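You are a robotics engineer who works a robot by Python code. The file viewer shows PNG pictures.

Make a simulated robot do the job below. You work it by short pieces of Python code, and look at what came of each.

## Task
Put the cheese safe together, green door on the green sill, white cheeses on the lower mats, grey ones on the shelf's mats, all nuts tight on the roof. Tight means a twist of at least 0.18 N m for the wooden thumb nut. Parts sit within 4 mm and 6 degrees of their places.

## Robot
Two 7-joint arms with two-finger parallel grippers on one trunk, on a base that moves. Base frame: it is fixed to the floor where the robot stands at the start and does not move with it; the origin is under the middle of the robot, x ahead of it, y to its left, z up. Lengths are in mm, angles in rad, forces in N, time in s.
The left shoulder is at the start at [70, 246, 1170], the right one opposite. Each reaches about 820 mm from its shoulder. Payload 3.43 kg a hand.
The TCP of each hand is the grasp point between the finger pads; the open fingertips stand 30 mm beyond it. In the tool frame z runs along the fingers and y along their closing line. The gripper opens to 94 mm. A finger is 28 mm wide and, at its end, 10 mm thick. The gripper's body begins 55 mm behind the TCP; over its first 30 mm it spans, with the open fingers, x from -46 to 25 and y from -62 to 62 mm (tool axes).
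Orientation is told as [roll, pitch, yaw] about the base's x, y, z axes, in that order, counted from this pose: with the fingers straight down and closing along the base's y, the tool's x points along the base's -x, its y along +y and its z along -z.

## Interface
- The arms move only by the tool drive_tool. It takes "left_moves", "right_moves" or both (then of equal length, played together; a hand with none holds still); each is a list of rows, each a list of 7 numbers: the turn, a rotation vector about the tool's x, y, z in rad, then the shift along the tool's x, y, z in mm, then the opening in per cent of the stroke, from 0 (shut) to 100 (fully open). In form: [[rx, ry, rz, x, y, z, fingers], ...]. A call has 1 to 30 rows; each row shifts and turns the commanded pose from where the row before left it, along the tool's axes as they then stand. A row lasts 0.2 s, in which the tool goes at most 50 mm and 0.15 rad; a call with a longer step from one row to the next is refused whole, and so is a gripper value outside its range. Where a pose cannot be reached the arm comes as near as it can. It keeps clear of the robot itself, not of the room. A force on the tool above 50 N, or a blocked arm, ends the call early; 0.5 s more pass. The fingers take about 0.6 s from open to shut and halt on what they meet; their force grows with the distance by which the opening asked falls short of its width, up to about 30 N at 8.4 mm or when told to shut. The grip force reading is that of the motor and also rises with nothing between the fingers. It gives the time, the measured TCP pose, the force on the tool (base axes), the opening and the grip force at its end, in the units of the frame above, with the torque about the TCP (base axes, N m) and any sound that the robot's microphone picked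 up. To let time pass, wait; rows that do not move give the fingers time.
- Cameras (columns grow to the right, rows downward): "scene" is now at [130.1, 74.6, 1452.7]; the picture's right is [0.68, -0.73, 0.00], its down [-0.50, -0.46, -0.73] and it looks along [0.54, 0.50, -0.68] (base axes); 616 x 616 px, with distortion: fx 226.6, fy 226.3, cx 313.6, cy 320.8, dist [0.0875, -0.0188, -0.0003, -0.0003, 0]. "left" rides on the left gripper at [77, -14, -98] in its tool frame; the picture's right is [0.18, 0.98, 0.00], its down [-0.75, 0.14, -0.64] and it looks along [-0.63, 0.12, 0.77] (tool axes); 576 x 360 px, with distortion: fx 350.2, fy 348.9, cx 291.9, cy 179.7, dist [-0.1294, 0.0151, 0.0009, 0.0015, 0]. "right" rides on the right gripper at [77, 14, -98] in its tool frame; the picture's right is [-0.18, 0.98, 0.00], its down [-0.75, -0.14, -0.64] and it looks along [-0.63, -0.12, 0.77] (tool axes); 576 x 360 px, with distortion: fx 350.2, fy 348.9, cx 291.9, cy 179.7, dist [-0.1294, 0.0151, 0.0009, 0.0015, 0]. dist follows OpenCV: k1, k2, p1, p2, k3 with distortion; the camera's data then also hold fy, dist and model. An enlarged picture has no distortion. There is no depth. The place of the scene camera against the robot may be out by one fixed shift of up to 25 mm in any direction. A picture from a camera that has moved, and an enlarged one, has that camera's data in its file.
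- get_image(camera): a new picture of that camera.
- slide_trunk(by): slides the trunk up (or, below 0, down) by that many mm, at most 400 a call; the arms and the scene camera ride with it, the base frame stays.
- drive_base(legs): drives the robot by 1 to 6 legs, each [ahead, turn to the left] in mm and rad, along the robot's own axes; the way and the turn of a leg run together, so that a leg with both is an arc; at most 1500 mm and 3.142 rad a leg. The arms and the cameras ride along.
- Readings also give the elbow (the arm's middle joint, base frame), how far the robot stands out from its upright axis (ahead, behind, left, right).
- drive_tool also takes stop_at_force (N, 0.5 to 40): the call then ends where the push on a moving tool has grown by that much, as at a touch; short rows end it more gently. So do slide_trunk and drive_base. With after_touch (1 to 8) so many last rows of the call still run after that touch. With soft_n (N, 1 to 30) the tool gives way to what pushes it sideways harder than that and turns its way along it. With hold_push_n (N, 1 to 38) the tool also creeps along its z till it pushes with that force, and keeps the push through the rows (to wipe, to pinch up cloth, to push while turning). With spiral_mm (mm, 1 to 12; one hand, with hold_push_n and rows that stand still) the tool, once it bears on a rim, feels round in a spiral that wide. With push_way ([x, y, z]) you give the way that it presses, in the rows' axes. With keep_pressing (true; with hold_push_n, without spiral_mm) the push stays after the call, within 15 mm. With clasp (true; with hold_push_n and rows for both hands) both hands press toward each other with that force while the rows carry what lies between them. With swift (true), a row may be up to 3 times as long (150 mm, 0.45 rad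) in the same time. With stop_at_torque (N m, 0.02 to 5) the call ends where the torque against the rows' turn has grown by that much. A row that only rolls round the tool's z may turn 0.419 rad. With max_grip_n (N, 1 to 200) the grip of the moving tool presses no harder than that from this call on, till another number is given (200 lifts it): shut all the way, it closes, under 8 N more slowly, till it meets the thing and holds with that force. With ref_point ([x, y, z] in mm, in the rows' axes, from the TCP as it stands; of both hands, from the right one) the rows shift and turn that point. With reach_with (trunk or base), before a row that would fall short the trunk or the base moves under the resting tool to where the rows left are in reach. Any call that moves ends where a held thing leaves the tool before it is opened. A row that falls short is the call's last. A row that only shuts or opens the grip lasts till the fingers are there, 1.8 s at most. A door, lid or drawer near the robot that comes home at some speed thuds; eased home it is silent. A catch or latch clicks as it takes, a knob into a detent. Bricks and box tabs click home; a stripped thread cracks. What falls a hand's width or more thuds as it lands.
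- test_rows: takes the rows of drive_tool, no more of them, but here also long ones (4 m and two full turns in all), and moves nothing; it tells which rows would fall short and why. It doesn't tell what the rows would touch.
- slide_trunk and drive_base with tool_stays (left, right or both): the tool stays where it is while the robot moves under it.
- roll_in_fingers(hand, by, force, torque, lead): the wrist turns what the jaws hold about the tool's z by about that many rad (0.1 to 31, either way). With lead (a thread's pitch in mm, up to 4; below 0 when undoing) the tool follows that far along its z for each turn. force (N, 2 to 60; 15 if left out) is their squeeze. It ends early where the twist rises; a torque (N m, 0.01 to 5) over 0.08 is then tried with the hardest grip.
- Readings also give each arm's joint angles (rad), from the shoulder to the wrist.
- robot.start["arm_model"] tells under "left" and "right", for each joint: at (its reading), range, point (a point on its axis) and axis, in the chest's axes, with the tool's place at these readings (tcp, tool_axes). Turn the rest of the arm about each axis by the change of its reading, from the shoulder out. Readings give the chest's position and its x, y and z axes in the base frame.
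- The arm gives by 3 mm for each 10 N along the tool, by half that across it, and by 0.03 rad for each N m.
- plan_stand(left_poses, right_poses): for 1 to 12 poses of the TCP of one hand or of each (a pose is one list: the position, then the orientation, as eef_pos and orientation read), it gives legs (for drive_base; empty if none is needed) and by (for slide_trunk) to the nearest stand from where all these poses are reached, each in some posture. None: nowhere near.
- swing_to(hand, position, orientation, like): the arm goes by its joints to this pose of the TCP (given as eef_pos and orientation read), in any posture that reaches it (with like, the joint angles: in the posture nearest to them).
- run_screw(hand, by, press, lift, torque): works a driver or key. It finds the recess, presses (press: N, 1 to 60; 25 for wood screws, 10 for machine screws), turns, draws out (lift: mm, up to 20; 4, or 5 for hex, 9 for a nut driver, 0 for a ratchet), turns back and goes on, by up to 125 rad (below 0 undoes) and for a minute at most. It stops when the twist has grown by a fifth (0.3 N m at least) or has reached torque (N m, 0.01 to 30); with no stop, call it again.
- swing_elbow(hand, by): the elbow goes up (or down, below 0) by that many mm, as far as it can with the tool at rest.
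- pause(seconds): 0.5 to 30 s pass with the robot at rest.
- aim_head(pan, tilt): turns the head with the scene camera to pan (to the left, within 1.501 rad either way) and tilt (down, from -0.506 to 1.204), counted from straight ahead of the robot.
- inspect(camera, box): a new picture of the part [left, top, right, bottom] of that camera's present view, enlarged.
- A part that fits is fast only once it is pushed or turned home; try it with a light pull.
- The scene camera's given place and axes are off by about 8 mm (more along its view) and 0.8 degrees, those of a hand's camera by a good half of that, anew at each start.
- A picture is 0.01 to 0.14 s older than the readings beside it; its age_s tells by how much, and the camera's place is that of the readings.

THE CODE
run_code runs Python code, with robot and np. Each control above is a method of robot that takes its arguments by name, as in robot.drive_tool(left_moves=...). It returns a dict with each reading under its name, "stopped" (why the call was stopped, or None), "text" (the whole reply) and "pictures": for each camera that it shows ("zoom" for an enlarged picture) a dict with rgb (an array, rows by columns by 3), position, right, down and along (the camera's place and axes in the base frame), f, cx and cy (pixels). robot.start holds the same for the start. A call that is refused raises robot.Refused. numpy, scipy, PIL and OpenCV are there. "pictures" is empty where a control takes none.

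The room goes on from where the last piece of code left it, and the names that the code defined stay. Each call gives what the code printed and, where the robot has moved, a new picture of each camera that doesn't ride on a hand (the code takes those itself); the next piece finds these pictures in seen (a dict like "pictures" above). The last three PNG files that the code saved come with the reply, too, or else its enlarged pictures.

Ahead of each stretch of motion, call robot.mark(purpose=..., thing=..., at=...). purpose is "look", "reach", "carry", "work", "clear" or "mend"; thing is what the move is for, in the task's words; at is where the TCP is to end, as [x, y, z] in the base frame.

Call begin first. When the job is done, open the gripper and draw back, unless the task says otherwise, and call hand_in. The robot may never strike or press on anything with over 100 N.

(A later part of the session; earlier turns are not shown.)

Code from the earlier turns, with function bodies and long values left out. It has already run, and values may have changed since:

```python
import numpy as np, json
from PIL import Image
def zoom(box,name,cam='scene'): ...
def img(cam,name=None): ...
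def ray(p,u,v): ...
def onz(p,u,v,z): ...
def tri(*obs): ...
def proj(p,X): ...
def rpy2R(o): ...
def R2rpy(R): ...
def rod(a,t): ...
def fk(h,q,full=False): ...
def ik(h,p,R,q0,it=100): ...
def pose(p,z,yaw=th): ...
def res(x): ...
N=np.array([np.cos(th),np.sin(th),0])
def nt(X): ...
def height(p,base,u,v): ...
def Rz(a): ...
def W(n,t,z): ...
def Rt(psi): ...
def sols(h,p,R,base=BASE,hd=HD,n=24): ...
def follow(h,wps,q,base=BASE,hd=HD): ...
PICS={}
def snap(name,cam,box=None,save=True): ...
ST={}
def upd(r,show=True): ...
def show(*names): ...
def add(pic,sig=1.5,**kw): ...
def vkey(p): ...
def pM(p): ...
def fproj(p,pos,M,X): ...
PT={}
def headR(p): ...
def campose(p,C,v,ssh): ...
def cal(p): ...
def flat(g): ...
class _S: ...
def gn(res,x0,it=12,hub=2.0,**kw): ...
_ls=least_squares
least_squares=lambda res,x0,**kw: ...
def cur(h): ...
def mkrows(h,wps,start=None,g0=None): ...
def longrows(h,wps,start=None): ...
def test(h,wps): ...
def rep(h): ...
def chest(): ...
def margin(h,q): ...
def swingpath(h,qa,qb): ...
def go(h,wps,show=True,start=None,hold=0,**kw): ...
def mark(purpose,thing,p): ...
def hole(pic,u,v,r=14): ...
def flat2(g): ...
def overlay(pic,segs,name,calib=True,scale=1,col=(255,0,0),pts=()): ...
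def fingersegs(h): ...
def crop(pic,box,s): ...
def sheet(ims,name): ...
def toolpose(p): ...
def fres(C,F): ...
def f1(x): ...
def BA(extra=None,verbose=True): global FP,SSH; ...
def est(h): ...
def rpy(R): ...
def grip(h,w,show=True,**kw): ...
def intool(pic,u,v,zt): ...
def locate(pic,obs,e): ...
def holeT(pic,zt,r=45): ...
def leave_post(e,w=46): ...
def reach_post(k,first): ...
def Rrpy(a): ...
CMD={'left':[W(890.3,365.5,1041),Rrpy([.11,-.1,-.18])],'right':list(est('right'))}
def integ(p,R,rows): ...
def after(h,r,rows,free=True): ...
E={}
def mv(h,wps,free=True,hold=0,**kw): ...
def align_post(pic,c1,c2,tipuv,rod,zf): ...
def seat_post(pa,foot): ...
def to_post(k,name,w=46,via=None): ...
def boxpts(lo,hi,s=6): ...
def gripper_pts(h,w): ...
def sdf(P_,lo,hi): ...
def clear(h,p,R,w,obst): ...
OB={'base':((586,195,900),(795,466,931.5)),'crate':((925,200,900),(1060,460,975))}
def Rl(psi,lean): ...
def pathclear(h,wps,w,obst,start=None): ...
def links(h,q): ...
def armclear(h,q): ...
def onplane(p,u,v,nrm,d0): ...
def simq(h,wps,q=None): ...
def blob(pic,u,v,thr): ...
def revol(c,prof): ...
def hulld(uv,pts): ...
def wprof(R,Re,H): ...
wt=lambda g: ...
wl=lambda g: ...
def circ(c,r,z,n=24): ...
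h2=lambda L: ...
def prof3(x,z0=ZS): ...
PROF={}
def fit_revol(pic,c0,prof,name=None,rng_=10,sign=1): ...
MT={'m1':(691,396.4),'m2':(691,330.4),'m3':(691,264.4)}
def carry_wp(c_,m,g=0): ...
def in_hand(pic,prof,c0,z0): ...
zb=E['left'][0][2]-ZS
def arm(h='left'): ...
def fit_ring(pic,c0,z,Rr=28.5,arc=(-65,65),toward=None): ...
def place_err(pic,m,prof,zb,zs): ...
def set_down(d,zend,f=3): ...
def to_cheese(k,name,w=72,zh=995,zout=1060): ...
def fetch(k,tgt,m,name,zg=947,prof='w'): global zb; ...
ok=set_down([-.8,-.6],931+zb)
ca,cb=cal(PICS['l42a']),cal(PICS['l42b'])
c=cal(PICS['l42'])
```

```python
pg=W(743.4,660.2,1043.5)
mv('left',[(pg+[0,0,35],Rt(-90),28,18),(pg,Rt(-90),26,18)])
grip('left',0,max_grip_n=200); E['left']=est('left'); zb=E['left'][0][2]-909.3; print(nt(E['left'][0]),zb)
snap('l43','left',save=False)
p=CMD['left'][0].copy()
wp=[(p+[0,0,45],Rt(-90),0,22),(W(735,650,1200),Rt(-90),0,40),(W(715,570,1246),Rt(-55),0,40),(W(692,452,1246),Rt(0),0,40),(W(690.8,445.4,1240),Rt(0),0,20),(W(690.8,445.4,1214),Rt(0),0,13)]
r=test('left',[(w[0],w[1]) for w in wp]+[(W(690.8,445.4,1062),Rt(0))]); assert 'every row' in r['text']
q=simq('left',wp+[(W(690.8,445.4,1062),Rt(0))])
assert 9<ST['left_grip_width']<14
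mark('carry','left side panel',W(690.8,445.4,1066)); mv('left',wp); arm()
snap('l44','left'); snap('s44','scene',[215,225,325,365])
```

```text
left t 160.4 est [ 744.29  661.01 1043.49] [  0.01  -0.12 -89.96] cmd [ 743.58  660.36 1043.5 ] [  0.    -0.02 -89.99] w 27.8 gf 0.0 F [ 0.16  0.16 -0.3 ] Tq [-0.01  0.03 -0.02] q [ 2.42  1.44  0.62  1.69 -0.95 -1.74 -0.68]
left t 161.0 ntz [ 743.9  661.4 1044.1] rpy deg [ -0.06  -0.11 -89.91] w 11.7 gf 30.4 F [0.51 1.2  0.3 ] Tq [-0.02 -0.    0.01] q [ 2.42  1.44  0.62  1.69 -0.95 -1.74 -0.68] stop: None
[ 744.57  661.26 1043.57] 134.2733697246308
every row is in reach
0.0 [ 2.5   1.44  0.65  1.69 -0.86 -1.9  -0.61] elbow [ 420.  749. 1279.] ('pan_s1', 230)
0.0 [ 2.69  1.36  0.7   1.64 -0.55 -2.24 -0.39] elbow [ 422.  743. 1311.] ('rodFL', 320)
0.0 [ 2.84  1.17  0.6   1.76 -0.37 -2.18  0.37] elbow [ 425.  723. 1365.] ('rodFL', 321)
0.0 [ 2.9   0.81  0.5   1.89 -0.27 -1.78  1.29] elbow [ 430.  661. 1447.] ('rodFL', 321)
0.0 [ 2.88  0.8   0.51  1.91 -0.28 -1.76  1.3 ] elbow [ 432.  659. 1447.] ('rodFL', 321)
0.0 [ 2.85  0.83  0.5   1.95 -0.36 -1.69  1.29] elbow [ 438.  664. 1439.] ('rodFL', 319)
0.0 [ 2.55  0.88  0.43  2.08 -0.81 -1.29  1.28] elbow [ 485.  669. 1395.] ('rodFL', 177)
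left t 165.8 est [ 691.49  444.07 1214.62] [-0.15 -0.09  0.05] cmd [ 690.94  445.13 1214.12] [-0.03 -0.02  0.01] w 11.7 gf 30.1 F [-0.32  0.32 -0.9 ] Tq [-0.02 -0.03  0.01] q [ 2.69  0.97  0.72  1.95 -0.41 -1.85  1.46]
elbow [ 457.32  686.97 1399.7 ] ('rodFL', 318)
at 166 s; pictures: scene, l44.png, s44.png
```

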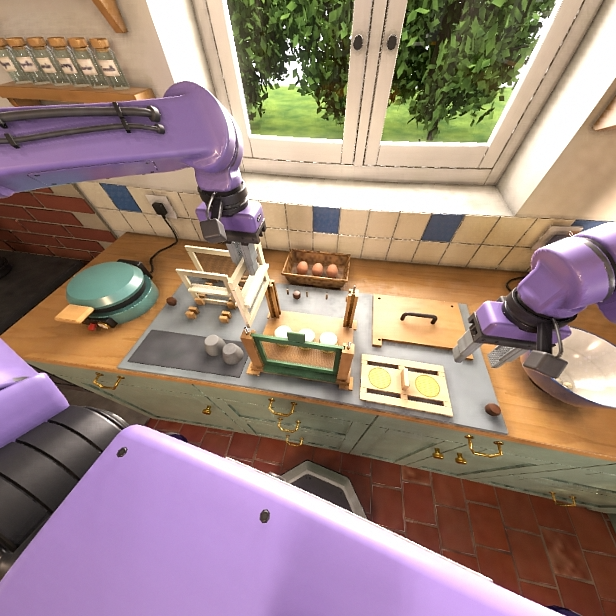

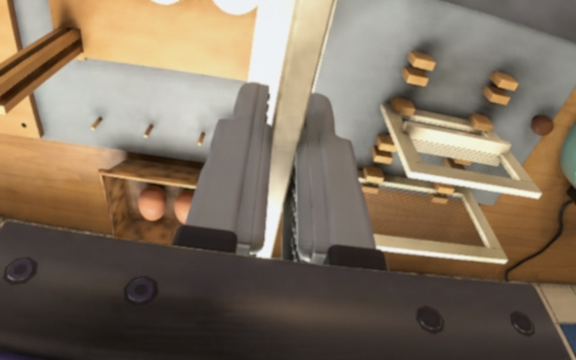

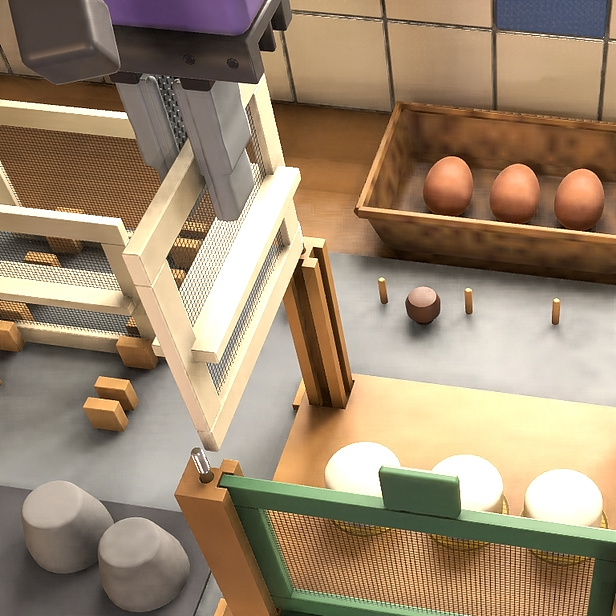

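```python
snap('s44a','scene',[236,316,262,342]); snap('s44b','scene',[256,268,282,294]); snap('s44c','scene',[222,262,262,302])
```

```text
at 166 s; pictures: s44a.png, s44b.png, s44c.png
```

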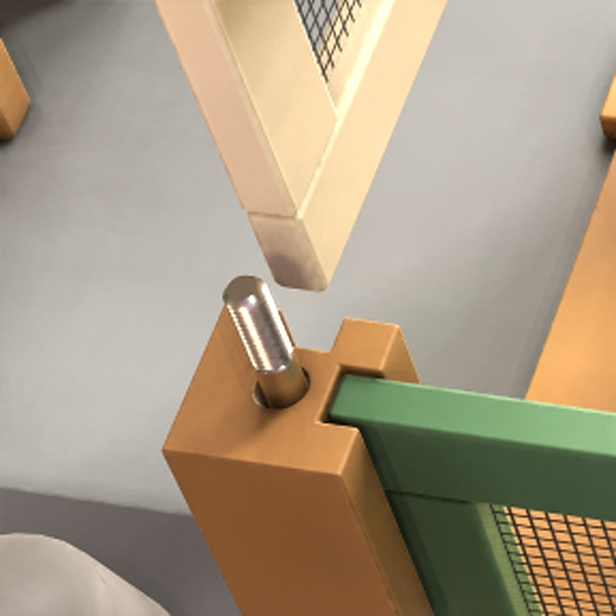

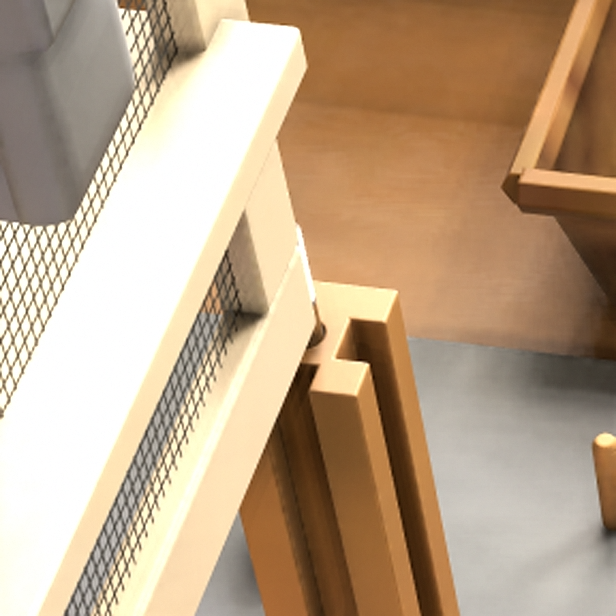

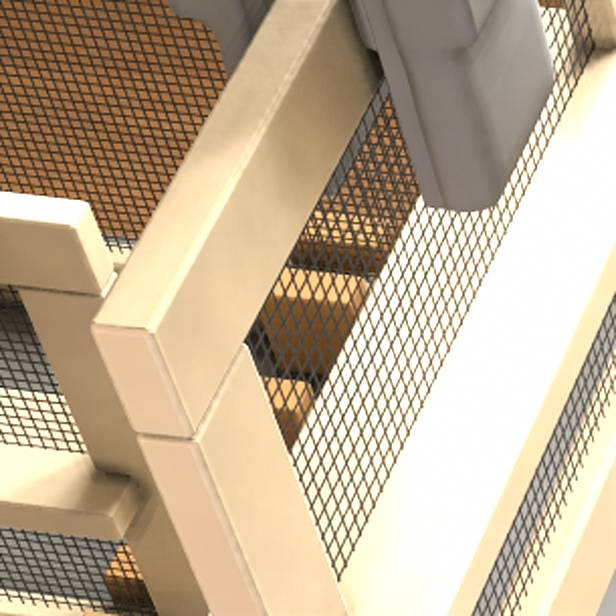

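```python
ca,cb,cc=[cal(PICS[k]) for k in('s44a','s44b','s44c')]
print('front groove',[nt(onz(ca,*uv,1071.5)) for uv in [(331,352),(347,318),(284,311)]],'post corner',nt(onz(ca,163,449,1071.5)),nt(onz(ca,341,474,1071.5)),nt(onz(ca,399,323,1071.5)))
print('back groove',[nt(onz(cb,*uv,1071.5)) for uv in [(319,365),(311,391)]],'post corners',nt(onz(cb,358,395,1071.5)),nt(onz(cb,398,290,1071.5)))
for z in(1079.5,1080.5,1081.5):
    print(z,nt(onz(ca,274,286,z)),nt(onz(ca,327,292,z)),nt(onz(cb,318,321,z)),'top',nt(onz(cc,92,324,z+139)),nt(onz(cc,157,331,z+139)))
```

```text
front groove [array([ 612.5 ,  440.66, 1071.5 ]), array([ 618.45,  440.36, 1071.5 ]), array([ 618.12,  449.6 , 1071.5 ])] post corner [ 593.13  458.21 1071.5 ] [ 593.32  432.53 1071.5 ] [ 618.85  432.79 1071.5 ]
back groove [array([ 769.3 ,  441.09, 1071.5 ]), array([ 763.21,  440.67, 1071.5 ])] post corners [ 763.58  432.76 1071.5 ] [ 788.84  433.03 1071.5 ]
1079.5 [ 616.97  448.66 1079.5 ] [ 617.22  440.98 1079.5 ] [ 771.42  440.56 1079.5 ] top [ 617.18  449.   1218.5 ] [ 617.31  441.03 1218.5 ]
1080.5 [ 616.33  448.19 1080.5 ] [ 616.58  440.52 1080.5 ] [ 770.42  440.1  1080.5 ] top [ 616.23  448.29 1219.5 ] [ 616.37  440.35 1219.5 ]
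1081.5 [ 615.7   447.71 1081.5 ] [ 615.95  440.06 1081.5 ] [ 769.42  439.64 1081.5 ] top [ 615.29  447.58 1220.5 ] [ 615.43  439.66 1220.5 ]
at 166 s; pictures: none, as the robot has not moved
```

```python
p=CMD['left'][0]+W(-2.3,0.7,0); Rd=CMD['left'][1].copy()
mark('work','left side panel',[p[0],p[1],1066])
r=mv('left',[(p+[0,0,-3],Rd,0,1.5),(p+[0,0,-26],Rd,0,4)],free=False,stop_at_force=5)
snap('s45a','scene',[236,316,262,342],save=False); snap('s45b','scene',[256,268,282,294],save=False)
sheet([Image.fromarray(PICS[k]['rgb']) for k in('s45a','s45b')],'s45')
```

```text
left t 168.1 est [ 687.53  446.36 1189.7 ] [-0.19 -0.08  0.04] cmd [ 688.64  445.83 1188.12] [-0.03 -0.02  0.01] w 11.7 gf 29.9 F [0.6  0.54 0.3 ] Tq [-0.01  0.01  0.02] q [ 2.65  1.01  0.72  2.   -0.49 -1.81  1.47]
at 168 s; pictures: scene, s45.png
```

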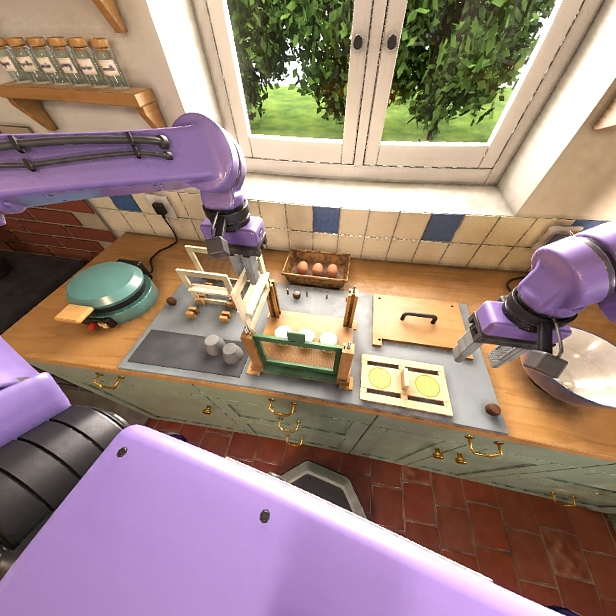

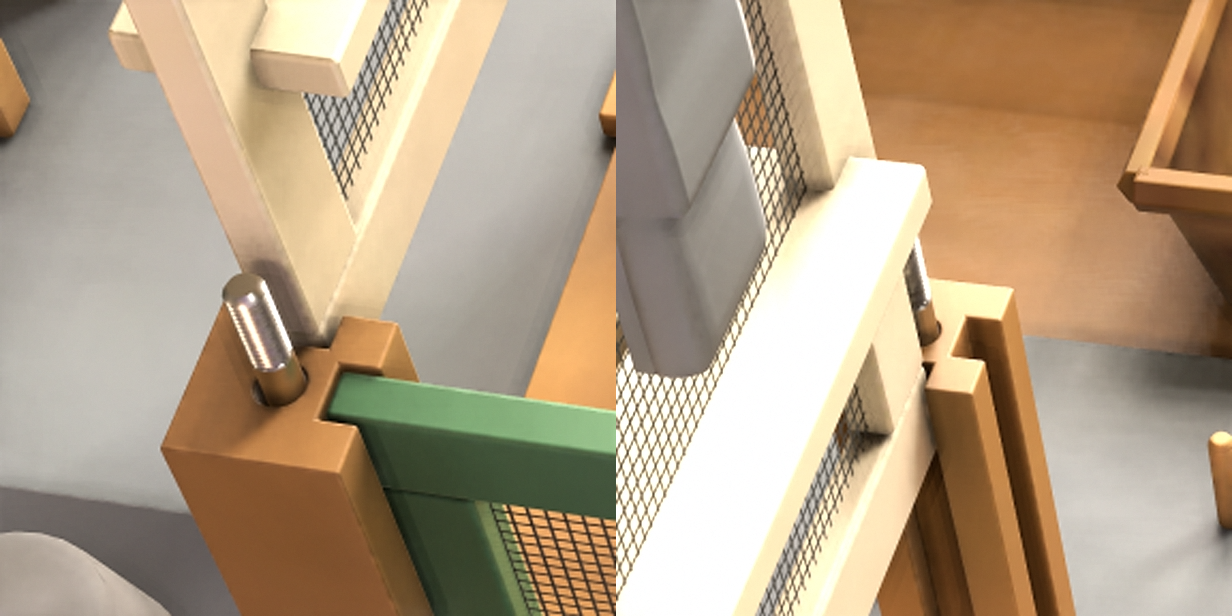

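```python
p=CMD['left'][0]+W(0.5,-0.3,0)
r=mv('left',[([p[0],p[1],1072],Rd,0,12),([p[0],p[1],1059],Rd,0,3)],free=False,stop_at_force=8)
print(E['left'][0][2]-zb)
snap('s46','scene',[225,255,315,385])
```

```text
left t 174.4 est [ 689.33  445.2  1066.44] [-0.13 -0.2   0.03] cmd [ 689.14  445.53 1066.41] [-0.03 -0.02  0.01] w 11.7 gf 30.2 F [-0.13 -0.38  0.5 ] Tq [-0.02  0.02 -0.01] q [ 2.4   1.05  0.67  2.09 -0.87 -1.5   1.41]
   ["stopped in row 15 (left hand): the force on the tool changed by as much as was asked; the commanded pose now lies on the row's line, as far along as the tool got"]
932.1692265257652
at 174 s; pictures: scene, s46.png
```

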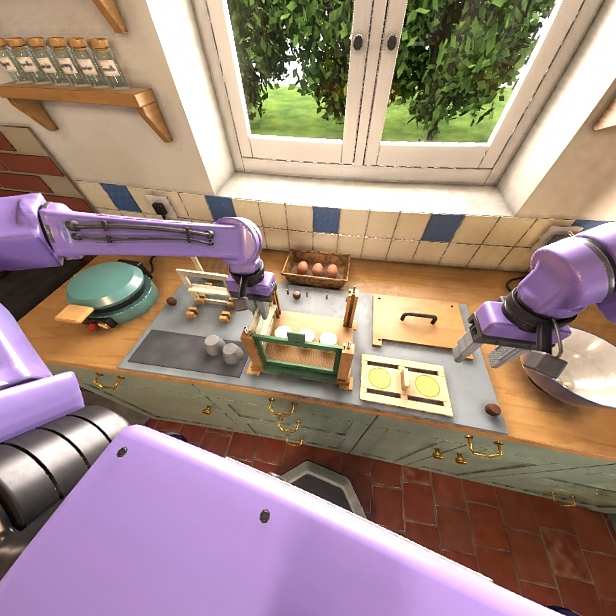

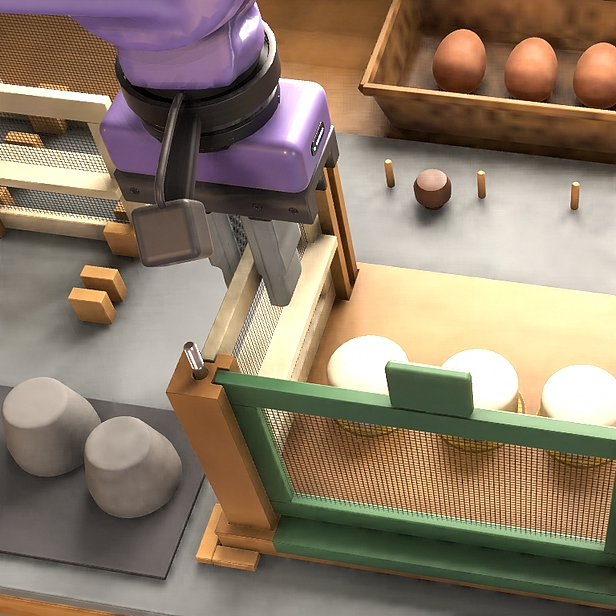

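```python
del OB['pan_s1']; OB['pan_L']=((612,441,931),(770,450,1072))
p=nt(CMD['left'][0])
wp=[(W(*p),Rt(0),30,10,1),(W(p[0],p[1],1130),Rt(0),32,25),(W(775,600,1135),Rt(-75),32,45),(W(803.3,659.7,1100),Rt(-90),30,30),(W(803.3,659.7,1088),Rt(-90),30,20)]
pathclear('left',wp[1:],32,OB); r=test('left',[(w[0],w[1]) for w in wp[1:]]); assert 'every row' in r['text']
mark('reach','right side panel',W(803.3,659.7,1043)); mv('left',wp); arm()
snap('l47a','left',[200,110,340,250]); snap('l47b','left',[230,0,350,75])
```

```text
[(11.5, 'pan_L', np.float64(0.12)), (28.6, 'pan_L', np.float64(0.12)), (22.1, 'pan_s2', np.float64(1.0)), (10.1, 'pan_s2', np.float64(1.0))]
every row is in reach
left t 178.8 est [ 804.77  661.81 1089.02] [  0.12  -0.13 -90.08] cmd [ 803.59  660.12 1088.2 ] [  0.02  -0.03 -90.02] w 29.7 gf 0.1 F [-0.06  0.44  0.7 ] Tq [0.03 0.   0.02] q [ 2.18  1.22  0.87  1.4  -0.8  -1.79 -0.75]
elbow [ 470.61  718.38 1301.9 ] ('pan_s2', 233)
at 179 s; pictures: scene, l47a.png, l47b.png
```

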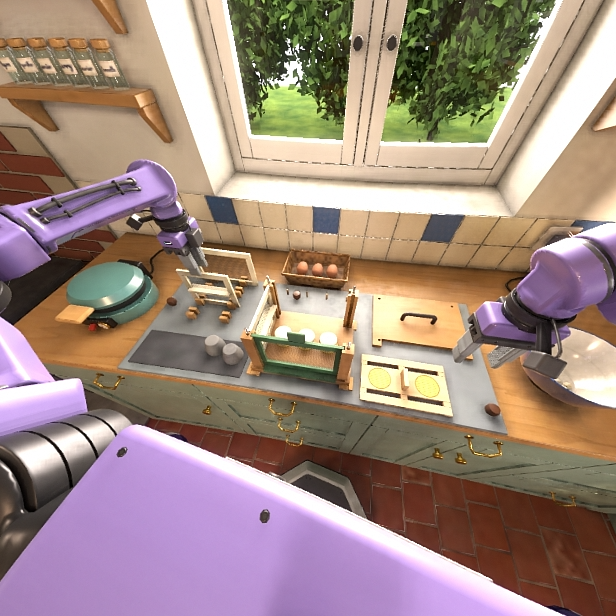

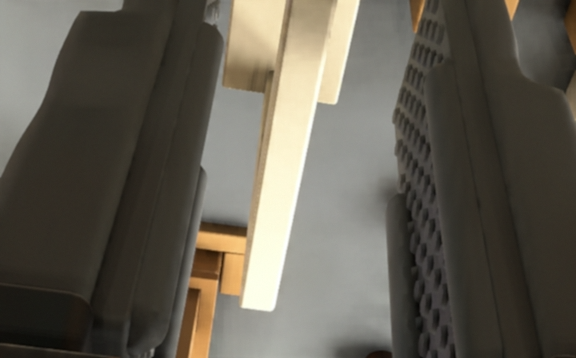

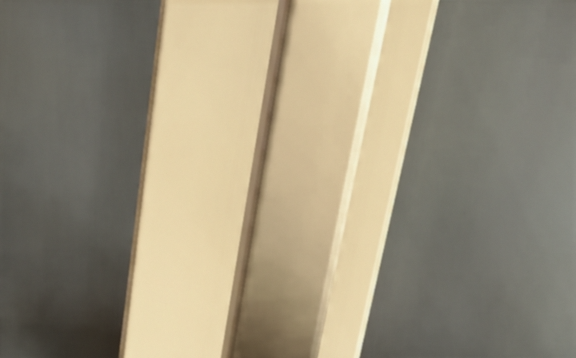

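```python
ca,cb=cal(PICS['l47a']),cal(PICS['l47b']); tp=nt(toolpose(PICS['l47a'])[0]); print('tool',tp)
X=np.array([nt(onz(ca,*uv,1048)) for uv in [(240,307),(274,311)]]+[nt(onz(cb,*uv,1048)) for uv in [(282,0),(391,0)]]); print(X)
dn=X[:,0].mean()-tp[0]; tc=X[:2,1].mean()+77+1; print(dn,tc)
pg=W(nt(CMD['left'][0])[0]+dn*.8,nt(CMD['left'][0])[1]+(tc-tp[1])*.7,1043.3)
mv('left',[(pg+[0,0,30],Rt(-90),28,15),(pg,Rt(-90),26,16)])
grip('left',0); E['left']=est('left'); zb=E['left'][0][2]-909.3; print(nt(E['left'][0]),zb)
assert 9<ST['left_grip_width']<14
p=CMD['left'][0].copy()
wp=[(p+[0,0,45],Rt(-90),0,22),(W(795,650,1200),Rt(-90),0,40),(W(780,590,1256),Rt(-75),0,40),(W(694,228,1254),Rt(0),0,45),(W(690.6,215.4,1240),Rt(0),0,20),(W(690.6,215.4,1214),Rt(0),0,13)]
r=test('left',[(w[0],w[1]) for w in wp]+[(W(690.8,215.4,1062),Rt(0))]); assert 'every row' in r['text']
mark('carry','right side panel',W(690.8,215.4,1066)); mv('left',wp); arm()
snap('s48','scene',[300,240,410,380]); snap('s48a','scene',[332,330,360,358]); snap('s48b','scene',[338,275,366,303])
```

```text
tool [ 805.31  661.43 1089.74]
[[ 801.63  581.36 1048.  ]
 [ 809.23  581.43 1048.  ]
 [ 800.6   703.56 1048.  ]
 [ 808.82  705.13 1048.  ]]
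-0.23468891058905683 659.3955531910472
left t 179.9 est [ 802.59  659.18 1041.48] [  0.06  -0.11 -90.  ] cmd [ 803.24  658.79 1042.94] [  0.01  -0.02 -90.  ] w 26.6 gf 0.1 F [ 0.54  0.35 -0.8 ] Tq [0.03 0.01 0.  ] q [ 2.07  1.23  0.88  1.42 -0.88 -1.66 -0.8 ]
left t 180.5 ntz [ 802.82  659.82 1041.8 ] rpy deg [  0.06  -0.11 -90.02] w 11.4 gf 30.1 F [-0.35 -0.1   0.9 ] Tq [-0.02 -0.02  0.04] q [ 2.07  1.23  0.88  1.42 -0.88 -1.66 -0.8 ] stop: None
[ 802.8   659.64 1041.5 ] 132.1985210442515
every row is in reach
left t 185.4 est [ 689.69  215.36 1213.43] [0.09 0.06 0.11] cmd [ 690.42  215.39 1213.89] [0.02 0.01 0.02] w 11.4 gf 29.8 F [ 0.13  0.06 -0.5 ] Tq [ 0.03 -0.02  0.  ] q [ 2.57  0.18  0.79  1.61 -0.1  -1.5   1.43]
elbow [ 497.16  480.43 1479.4 ] ('rodFR', 319)
at 185 s; pictures: scene, s48.png, s48a.png, s48b.png
```

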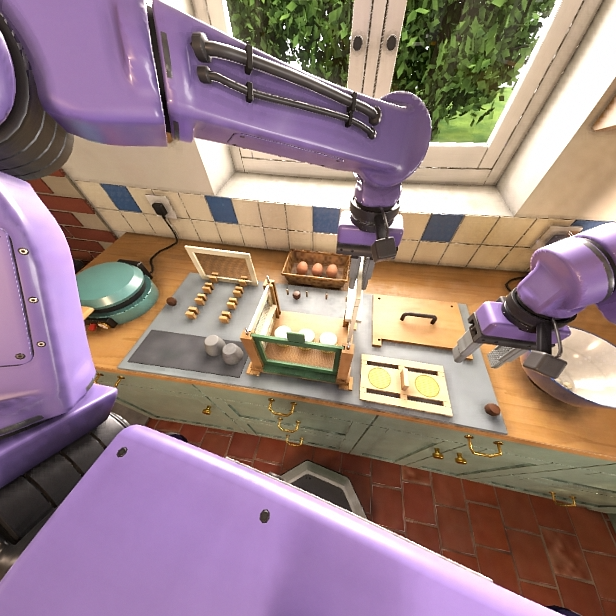

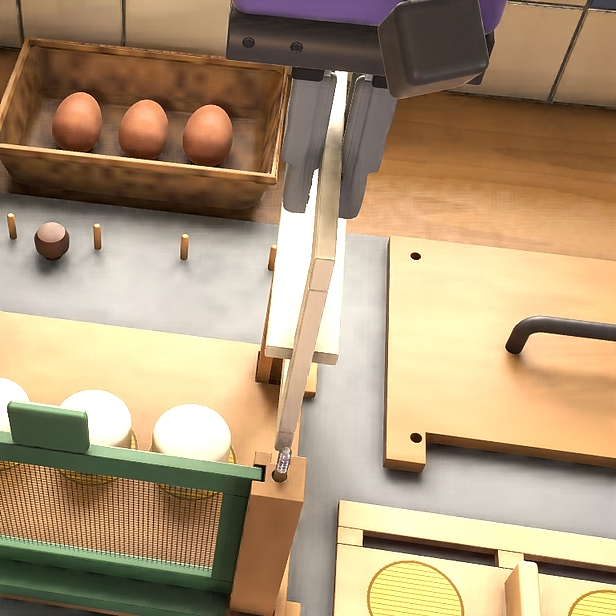

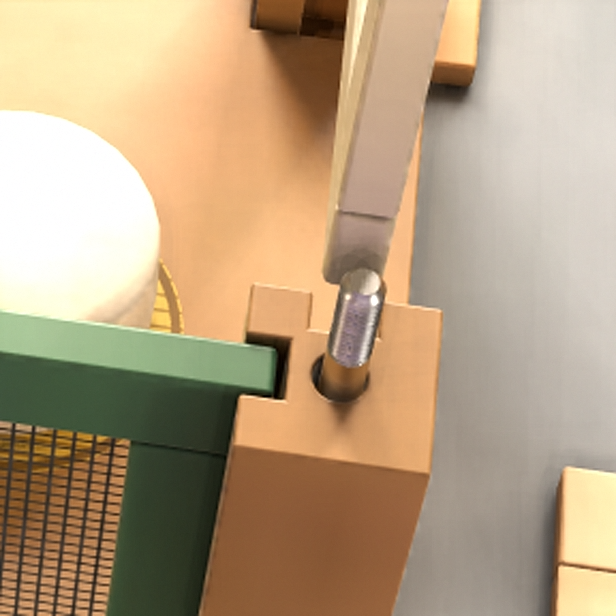

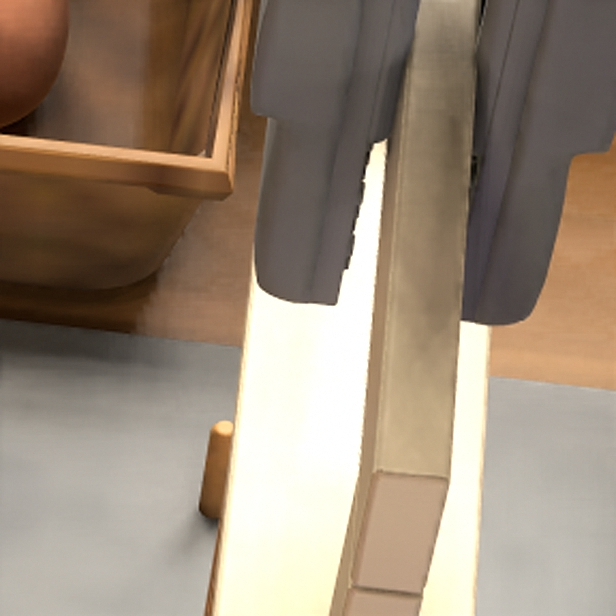

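```python
ca,cb,c0=[cal(PICS[k]) for k in('s48a','s48b','s48')]
print('groove',[nt(onz(ca,*uv,1071.5)) for uv in [(308,330),(312,291),(380,338)]],'post',nt(onz(ca,429,474,1071.5)),nt(onz(ca,441,310,1071.5)),nt(onz(ca,253,284,1071.5)),'tip',nt(onz(ca,362,284,1095.3)))
for z in(1080.3,1081.3):
    print(z,nt(onz(ca,324,279,z)),nt(onz(ca,385,285,z)),'top',[nt(onz(cb,*uv,z+139)) for uv in [(372,470),(449,477),(420,0),(477,0)]])
snap('l48','left',[200,0,380,270])
```

```text
groove [array([ 612.89,  220.08, 1071.5 ]), array([ 619.1 ,  220.07, 1071.5 ]), array([ 613.25,  210.43, 1071.5 ])] post [ 593.68  202.57 1071.5 ] [ 618.99  202.63 1071.5 ] [ 618.88  228.06 1071.5 ] tip [ 606.31  215.13 1095.3 ]
1080.3 [ 615.72  219.13 1080.3 ] [ 616.13  211.06 1080.3 ] top [array([ 616.53,  219.41, 1219.3 ]), array([ 616.85,  211.51, 1219.3 ]), array([ 690.77,  218.33, 1219.3 ]), array([ 691.83,  211.86, 1219.3 ])]
1081.3 [ 615.09  219.19 1081.3 ] [ 615.5   211.13 1081.3 ] top [array([ 615.59,  219.5 , 1220.3 ]), array([ 615.91,  211.62, 1220.3 ]), array([ 689.57,  218.42, 1220.3 ]), array([ 690.63,  211.97, 1220.3 ])]
at 185 s; pictures: l48.png
```

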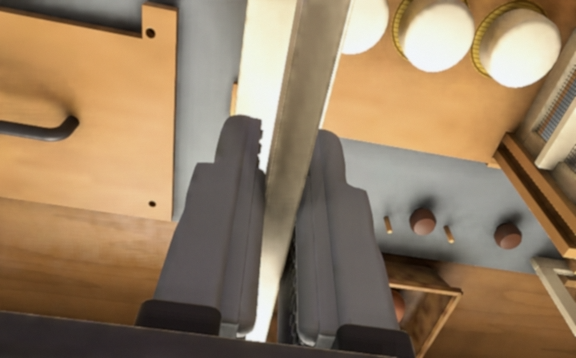

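```python
p=CMD['left'][0]+W(-0.7,0.1,0); Rd=CMD['left'][1].copy()
mark('work','right side panel',[p[0],p[1],1064])
r=mv('left',[(p+[0,0,-3],Rd,0,1.5),(p+[0,0,-26],Rd,0,4)],free=False,stop_at_force=5)
if not r['stopped']:
    r=mv('left',[([p[0],p[1],1070],Rd,0,12),([p[0],p[1],1057],Rd,0,3)],free=False,stop_at_force=8)
    print(E['left'][0][2]-zb)
snap('s49','scene',[300,260,400,390])
```

```text
left t 187.8 est [ 687.85  214.61 1187.21] [ 0.   -0.17  0.13] cmd [ 689.72  215.49 1187.89] [0.02 0.01 0.02] w 11.4 gf 29.6 F [ 1.9  -0.95 -0.7 ] Tq [ 0.   -0.19  0.04] q [ 2.54  0.19  0.78  1.66 -0.17 -1.42  1.43]
left t 194.1 est [ 689.41  213.97 1062.29] [ 0.03 -0.    0.09] cmd [ 689.72  215.49 1062.33] [0.02 0.01 0.02] w 11.4 gf 30.2 F [-0.16  0.47  2.  ] Tq [ 0.03 -0.04  0.  ] q [ 2.35  0.12  0.69  1.74 -0.41 -1.08  1.39]
   ["stopped in row 15 (left hand): the force on the tool changed by as much as was asked; the commanded pose now lies on the row's line, as far along as the tool got"]
930.0934131470685
at 194 s; pictures: scene, s49.png
```

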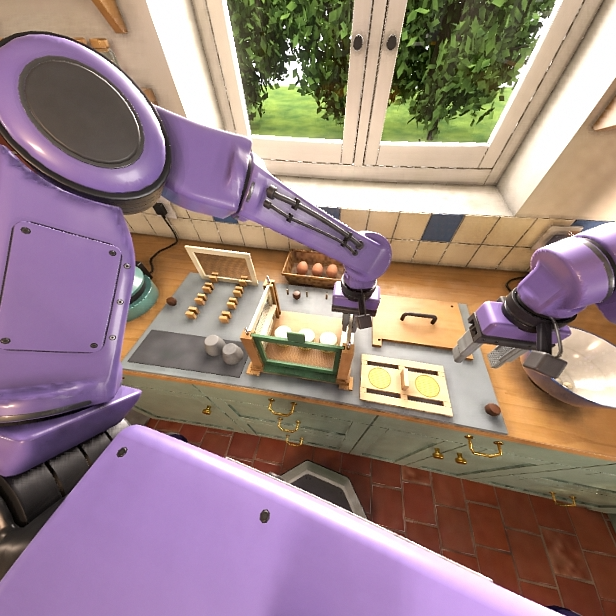

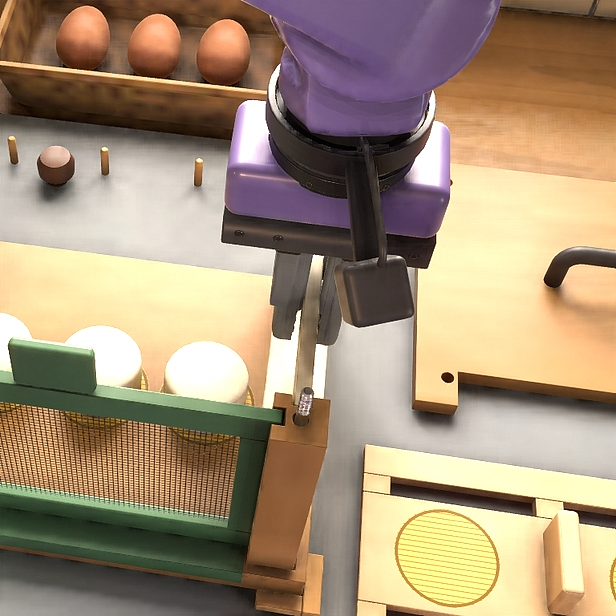

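```python
del OB['pan_s2']; OB['pan_R']=((612,211,931),(770,220,1072))
p=nt(CMD['left'][0])
wp=[(W(*p),Rt(0),30,10,1),(W(p[0],p[1],1140),Rt(0),32,26),(W(870,600,1145),Rt(-85),32,48),(W(913.5,659.5,1100),Rt(-90),30,30),(W(913.5,659.5,1088),Rt(-90),30,20)]
pathclear('left',wp[1:],32,OB); r=test('left',[(w[0],w[1]) for w in wp[1:]]+[(W(913.5,659.5,1043),Rt(-90))]); assert 'every row' in r['text']
simq('left',wp[1:]+[(W(913.5,659.5,1043),Rt(-90))])
mark('reach','back panel',W(913.5,659.5,1043)); mv('left',wp); arm()
snap('l50a','left',[200,130,340,270]); snap('l50b','left',[230,0,350,75])
```

```text
[(11.5, 'pan_R', np.float64(0.12)), (17.7, 'rodBL', np.float64(0.62)), (24.4, 'pan_k', np.float64(1.0)), (14.5, 'pan_k', np.float64(1.0))]
every row is in reach
0.0 [ 2.47  0.17  0.75  1.7  -0.26 -1.29  1.4 ] elbow [ 520.  473. 1462.] ('rodFR', 248)
0.0 [ 2.12  0.86  0.87  1.07 -0.56 -1.84 -0.67] elbow [ 538.  650. 1340.] ('pan_k', 290)
0.0 [ 1.81  0.68  0.96  0.48 -0.49 -1.85 -1.09] elbow [ 583.  599. 1289.] ('rodFL', 238)
0.0 [ 1.79  0.69  0.96  0.5  -0.5  -1.82 -1.1 ] elbow [ 583.  601. 1285.] ('pan_k', 230)
0.0 [ 1.72  0.69  0.95  0.51 -0.53 -1.71 -1.14] elbow [ 584.  602. 1267.] ('pan_k', 185)
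left t 198.8 est [ 912.19  659.36 1090.38] [ -0.    -0.12 -89.97] cmd [ 913.24  659.47 1088.48] [ -0.    -0.02 -89.99] w 29.8 gf 0.0 F [-0.19 -0.57 -0.9 ] Tq [0.01 0.02 0.03] q [ 1.81  0.69  0.92  0.52 -0.48 -1.82 -1.09]
elbow [ 582.44  598.34 1288.6 ] ('pan_k', 232)
at 199 s; pictures: scene, l50a.png, l50b.png
```

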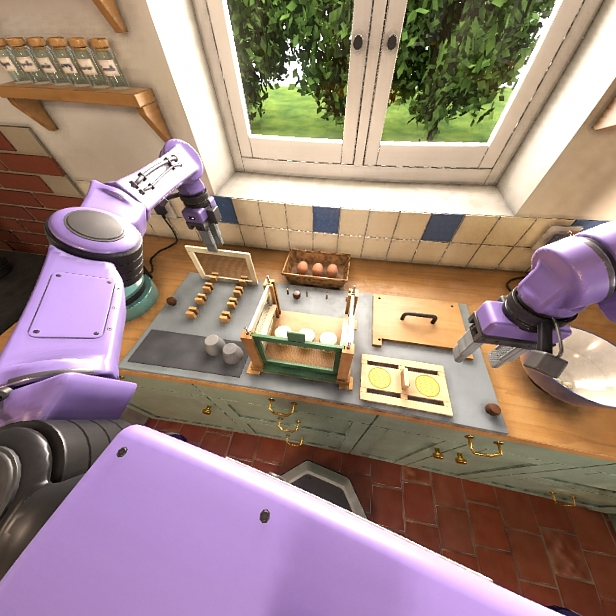

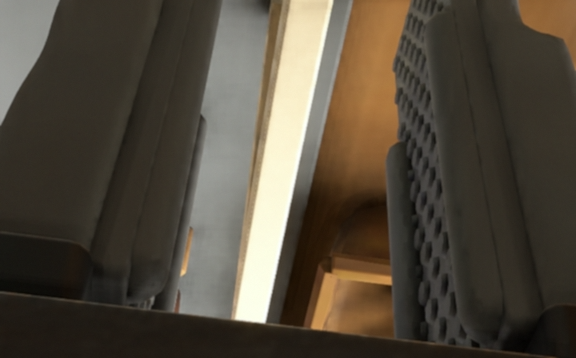

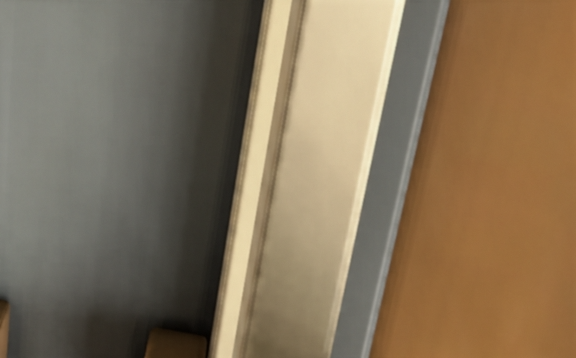

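```python
ca,cb=cal(PICS['l50a']),cal(PICS['l50b']); tp=nt(toolpose(PICS['l50a'])[0]); print('tool',tp)
X=np.array([nt(onz(ca,*uv,1048)) for uv in [(235,319),(266,322)]]+[nt(onz(cb,*uv,1048)) for uv in [(299,0),(406,0)]]); print(X)
dn=X[:,0].mean()-tp[0]; print(dn)
pg=W(nt(CMD['left'][0])[0]+dn*.8,659.5,1043)
mv('left',[(pg+[0,0,30],Rt(-90),28,15),(pg,Rt(-90),26,16)])
grip('left',0); E['left']=est('left'); zb=E['left'][0][2]-909.3; print(nt(E['left'][0]),zb)
assert 9<ST['left_grip_width']<14
p=CMD['left'][0].copy()
wp=[(p+[0,0,42],Rt(-90),0,21),(W(872,635,1195),Rt(-90),0,40),(W(835,560,1250),Rt(-90),0,40),(W(780,345,1250),Rt(-90),0,45),(W(776,330.5,1240),Rt(-90),0,20),(W(776,330.5,1213.5),Rt(-90),0,13)]
r=test('left',[(w[0],w[1]) for w in wp]+[(W(776,330.5,1060),Rt(-90))]); assert 'every row' in r['text']
mark('carry','back panel',W(776,330.5,1065)); mv('left',wp); arm()
snap('s51','scene',[245,200,375,330]); snap('s51a','scene',[256,268,284,296]); snap('s51b','scene',[338,275,366,303])
```

```text
tool [ 912.57  659.44 1089.35]
[[ 910.33  557.06 1048.  ]
 [ 917.73  557.3  1048.  ]
 [ 908.96  701.9  1048.  ]
 [ 917.01  703.46 1048.  ]]
0.9439214535799465
left t 200.0 est [ 915.02  659.57 1044.59] [ -0.01  -0.13 -89.95] cmd [ 914.2   659.51 1043.32] [ -0.    -0.03 -89.99] w 26.7 gf 0.1 F [-0.35 -1.04  0.2 ] Tq [-0.02  0.02  0.  ] q [ 1.73  0.68  0.91  0.49 -0.49 -1.71 -1.15]
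left t 200.6 ntz [ 914.67  660.24 1045.1 ] rpy deg [ -0.    -0.11 -89.85] w 11.8 gf 29.7 F [-0.92  0.09 -0.4 ] Tq [-0.01  0.01  0.01] q [ 1.73  0.68  0.91  0.49 -0.48 -1.71 -1.15] stop: None
[ 915.08  659.26 1044.22] 134.92481916724682
every row is in reach
left t 204.8 est [ 775.42  329.39 1215.02] [ -0.02  -0.11 -89.87] cmd [ 775.88  330.28 1213.8 ] [ -0.    -0.02 -89.97] w 11.7 gf 30.0 F [0.25 0.44 0.2 ] Tq [ 0.03  0.04 -0.02] q [ 2.34  0.53  0.93  1.48 -0.35 -1.78 -0.15]
elbow [ 542.33  571.53 1417.1 ] ('rodFL', 306)
at 205 s; pictures: scene, s51.png, s51a.png, s51b.png
```

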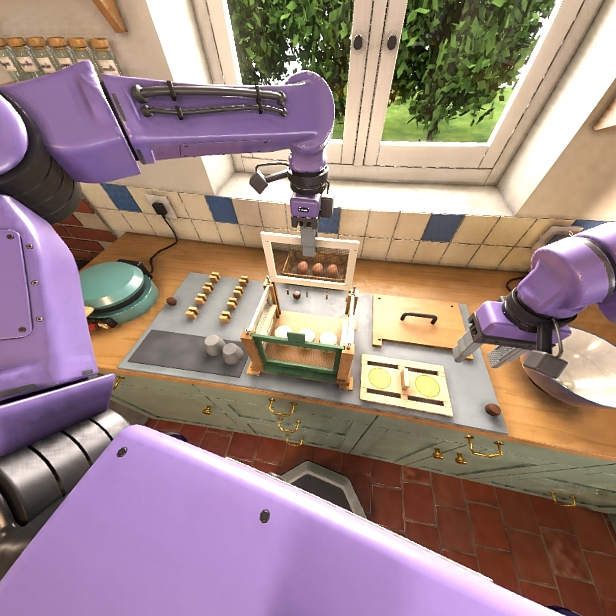

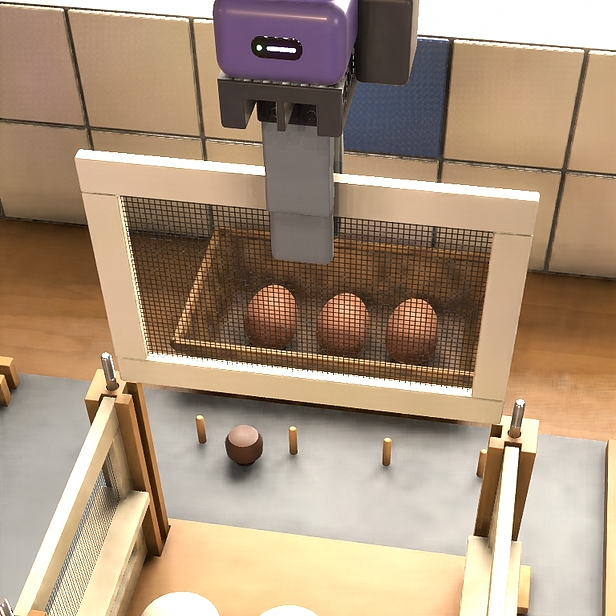

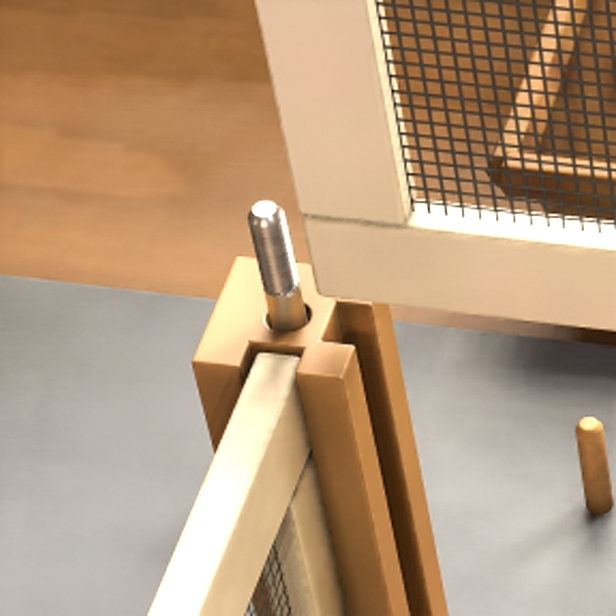

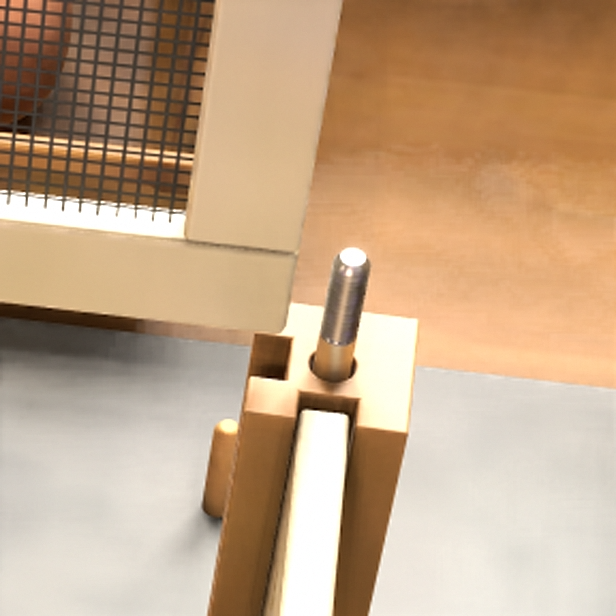

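```python
ca,cb=cal(PICS['s51a']),cal(PICS['s51b'])
print('grooves L',[nt(onz(ca,*uv,1071.5)) for uv in [(322,341),(336,301),(355,345)]],'R',[nt(onz(cb,*uv,1071.5)) for uv in [(284,379),(292,337),(248,376)]])
print('tips',nt(onz(ca,264,208,1095.3)),nt(onz(cb,353,257,1095.3)))
for z in(1079,1080,1081):
    a,b=nt(onz(ca,319,295,z)),nt(onz(cb,285,333,z)); print(z,a,b,a[1]-b[1])
```

```text
grooves L [array([ 771.64,  438.41, 1071.5 ]), array([ 781.24,  438.77, 1071.5 ]), array([ 771.62,  432.74, 1071.5 ])] R [array([ 772.31,  222.59, 1071.5 ]), array([ 781.85,  222.01, 1071.5 ]), array([ 772.03,  228.32, 1071.5 ])]
tips [ 776.44  445.68 1095.3 ] [ 776.84  215.18 1095.3 ]
1079 [ 774.65  438.59 1079.  ] [ 775.04  223.56 1079.  ] 215.02268898921912
1080 [ 773.65  438.13 1080.  ] [ 774.04  223.61 1080.  ] 214.51902408408432
1081 [ 772.65  437.68 1081.  ] [ 773.04  223.66 1081.  ] 214.01535917894944
at 205 s; pictures: none, as the robot has not moved
```

```python
p=CMD['left'][0]+W(0,-0.2,0); Rd=CMD['left'][1].copy()
mark('work','back panel',[p[0],p[1],1066])
r=mv('left',[(p+[0,0,-26],Rd,0,4)],free=False,stop_at_force=5)
if not r['stopped']:
    r=mv('left',[([p[0],p[1],1078],Rd,0,14)],free=False)
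    r=mv('left',[([p[0],p[1],1059],Rd,0,3)],free=False,stop_at_force=7)
    print(E['left'][0][2]-zb)
snap('s52','scene',[245,255,375,385])
```

```text
left t 206.7 est [ 775.52  329.5  1188.56] [ -0.12  -0.02 -89.87] cmd [ 775.88  330.08 1187.8 ] [ -0.    -0.02 -89.97] w 11.7 gf 30.1 F [ 1.04 -0.66  0.4 ] Tq [-0.13 -0.06  0.01] q [ 2.31  0.54  0.91  1.52 -0.41 -1.71 -0.17]
left t 208.7 est [ 775.89  329.1  1078.91] [ -0.09   0.17 -89.92] cmd [ 775.88  330.08 1078.  ] [ -0.    -0.02 -89.97] w 11.7 gf 30.0 F [-0.6 -1.8  0.2] Tq [-0.09 -0.    0.02] q [ 2.13  0.57  0.88  1.61 -0.67 -1.46 -0.2 ]
left t 210.8 est [ 775.69  329.46 1066.17] [ -0.12   0.2  -89.85] cmd [ 775.88  330.08 1066.19] [ -0.    -0.02 -89.97] w 11.7 gf 30.2 F [-1.36  0.03  0.5 ] Tq [-0.    0.06  0.05] q [ 2.11  0.56  0.87  1.61 -0.69 -1.43 -0.2 ]
   ["stopped in row 7 (left hand): the force on the tool changed by as much as was asked; the commanded pose now lies on the row's line, as far along as the tool got"]
931.2408795206265
at 211 s; pictures: scene, s52.png
```

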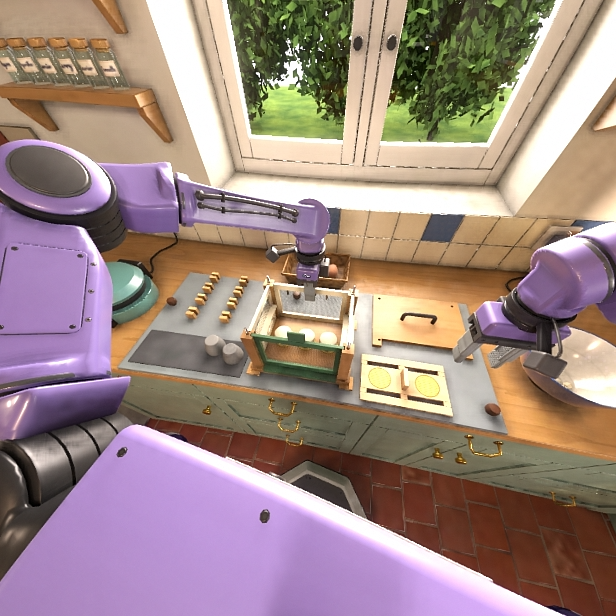

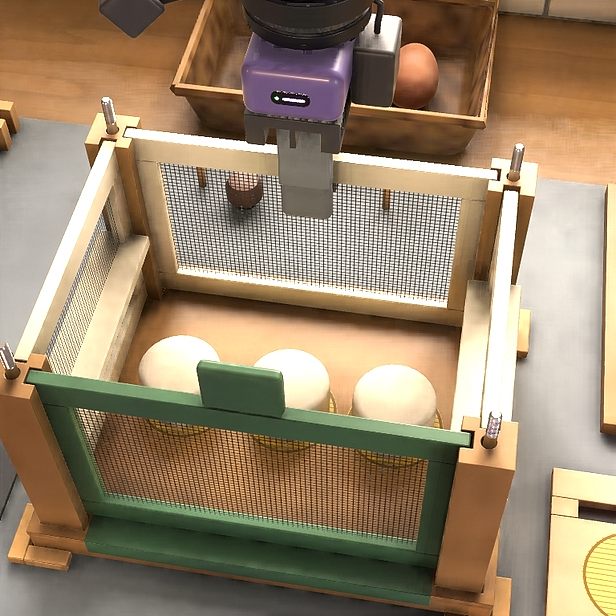

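```python
SD=BA(flat2,False)
for n in('shFL','shFR','shBL','shBR','rFL','rFR','rBL','rBR','tFL','tFR','tBL','tBR','n1','n3','n4'): print(n,nt(PT[n]))
zs=np.mean([PT[k][2] for k in('shFL','shFR','shBL','shBR')]); SC=np.mean([nt(PT[k]) for k in('shFL','shFR','shBL','shBR')],0); print('shelf centre',SC)
cE,cD,c4,cd=[cal(PICS[k]) for k in('sE','sD','r4b','Zd')]
for nm,o in [('front',[(cE,316,336),(c4,298,25)]),('back',[(cE,310,232),(c4,296,153),(cd,339,220)])]:
    X,e_=tri(*o); print('handle top',nm,nt(X),e_)
print([nt(onz(cE,*uv,X[2])) for uv in[(303,333),(330,337)]])
for pp in([(88,280),(221,304),(143,229),(165,354)],[(363,322),(503,348),(415,270),(450,400)]):
    X=np.array([nt(onz(cE,*uv,zs+.3)) for uv in pp]); s=_ls(lambda x:np.linalg.norm(X[:,:2]-x[:2],axis=1)-x[2],[620,50,29]); print('mat',s.x,s.x[:2]-SC[:2])
ce=cal(PICS['Ze']); cr=cal(PICS['rD']); zr=PT['rFL'][2]; RC=np.mean([nt(PT[k]) for k in('rFL','rFR','rBL','rBR')],0); print('roof centre',RC)
print('handle feet',nt(onz(cD,208,262,zr)),nt(onz(cD,369,283,zr)),nt(onz(ce,224,211,zr)),nt(onz(ce,370,248,zr)),nt(onz(cr,375,255,zr)))
print('bar',nt(onplane(cD,305,239,N,RC[0])),nt(onplane(ce,305,191,N,RC[0])),nt(onplane(cr,320,293,N,RC[0])),nt(onplane(cal(PICS['r4']),340,221,N,RC[0])))
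print('bar width',17/cD['f']*((W(RC[0],RC[1],955)-cD['position'])@cD['along']))
print('roof corners',[nt(onz(cD,*uv,zr)) for uv in[(54,121),(499,172),(579,474),(49,400),(99,367),(515,424)]],'thick',height(cD,onz(cD,579,474,zr),568,484))
```

```text
shFL [554.98 164.29 917.49]
shFR [556.27 -53.78 917.51]
shBL [686.47 164.4  917.55]
shBR [687.23 -53.38 917.57]
rFL [741.16 115.45 922.22]
rFR [ 741.56 -114.59  922.25]
rBL [911.19 115.73 922.25]
rBR [ 911.57 -114.26  922.24]
tFL [ 605.55  445.24 1095.71]
tFR [ 605.9   215.33 1095.79]
tBL [ 775.58  445.47 1095.69]
tBR [ 776.03  215.58 1095.77]
n1 [ 585.89 -141.87  934.75]
n3 [879.68 498.77 934.29]
n4 [777.91 802.26 934.26]
shelf centre [621.24  55.38 917.53]
handle top front [597.38  55.39 949.05] [0.4, 0.4]
handle top back [644.59  55.   948.81] [0.8, 0.7, 0.5]
[array([598.26,  60.64, 948.81]), array([598.38,  49.71, 948.81])]
mat [621.6  114.82  29.44] [ 0.36 59.44]
mat [-99241.56  89249.93 133936.92] [-99862.8   89194.55]
roof centre [826.37   0.58 922.24]
handle feet [830.74  45.73 922.22] [830.55 -44.5  922.22] [830.63  45.01 922.22] [831.19 -45.26 922.22] [831.24  44.93 922.22]
bar [826.37   4.11 958.08] [826.37   1.88 955.72] [826.37  15.91 963.41] [826.37  -6.83 955.81]
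bar width 9.456638674350621
roof corners [array([930.  , 135.82, 922.22]), array([ 931.55, -134.3 ,  922.22]), array([ 721.74, -134.87,  922.22]), array([720.94, 135.34, 922.22]), array([746.76, 108.69, 922.22]), array([ 747.21, -108.35,  922.22])] thick 911.2924698984054
at 211 s; pictures: none, as the robot has not moved
```

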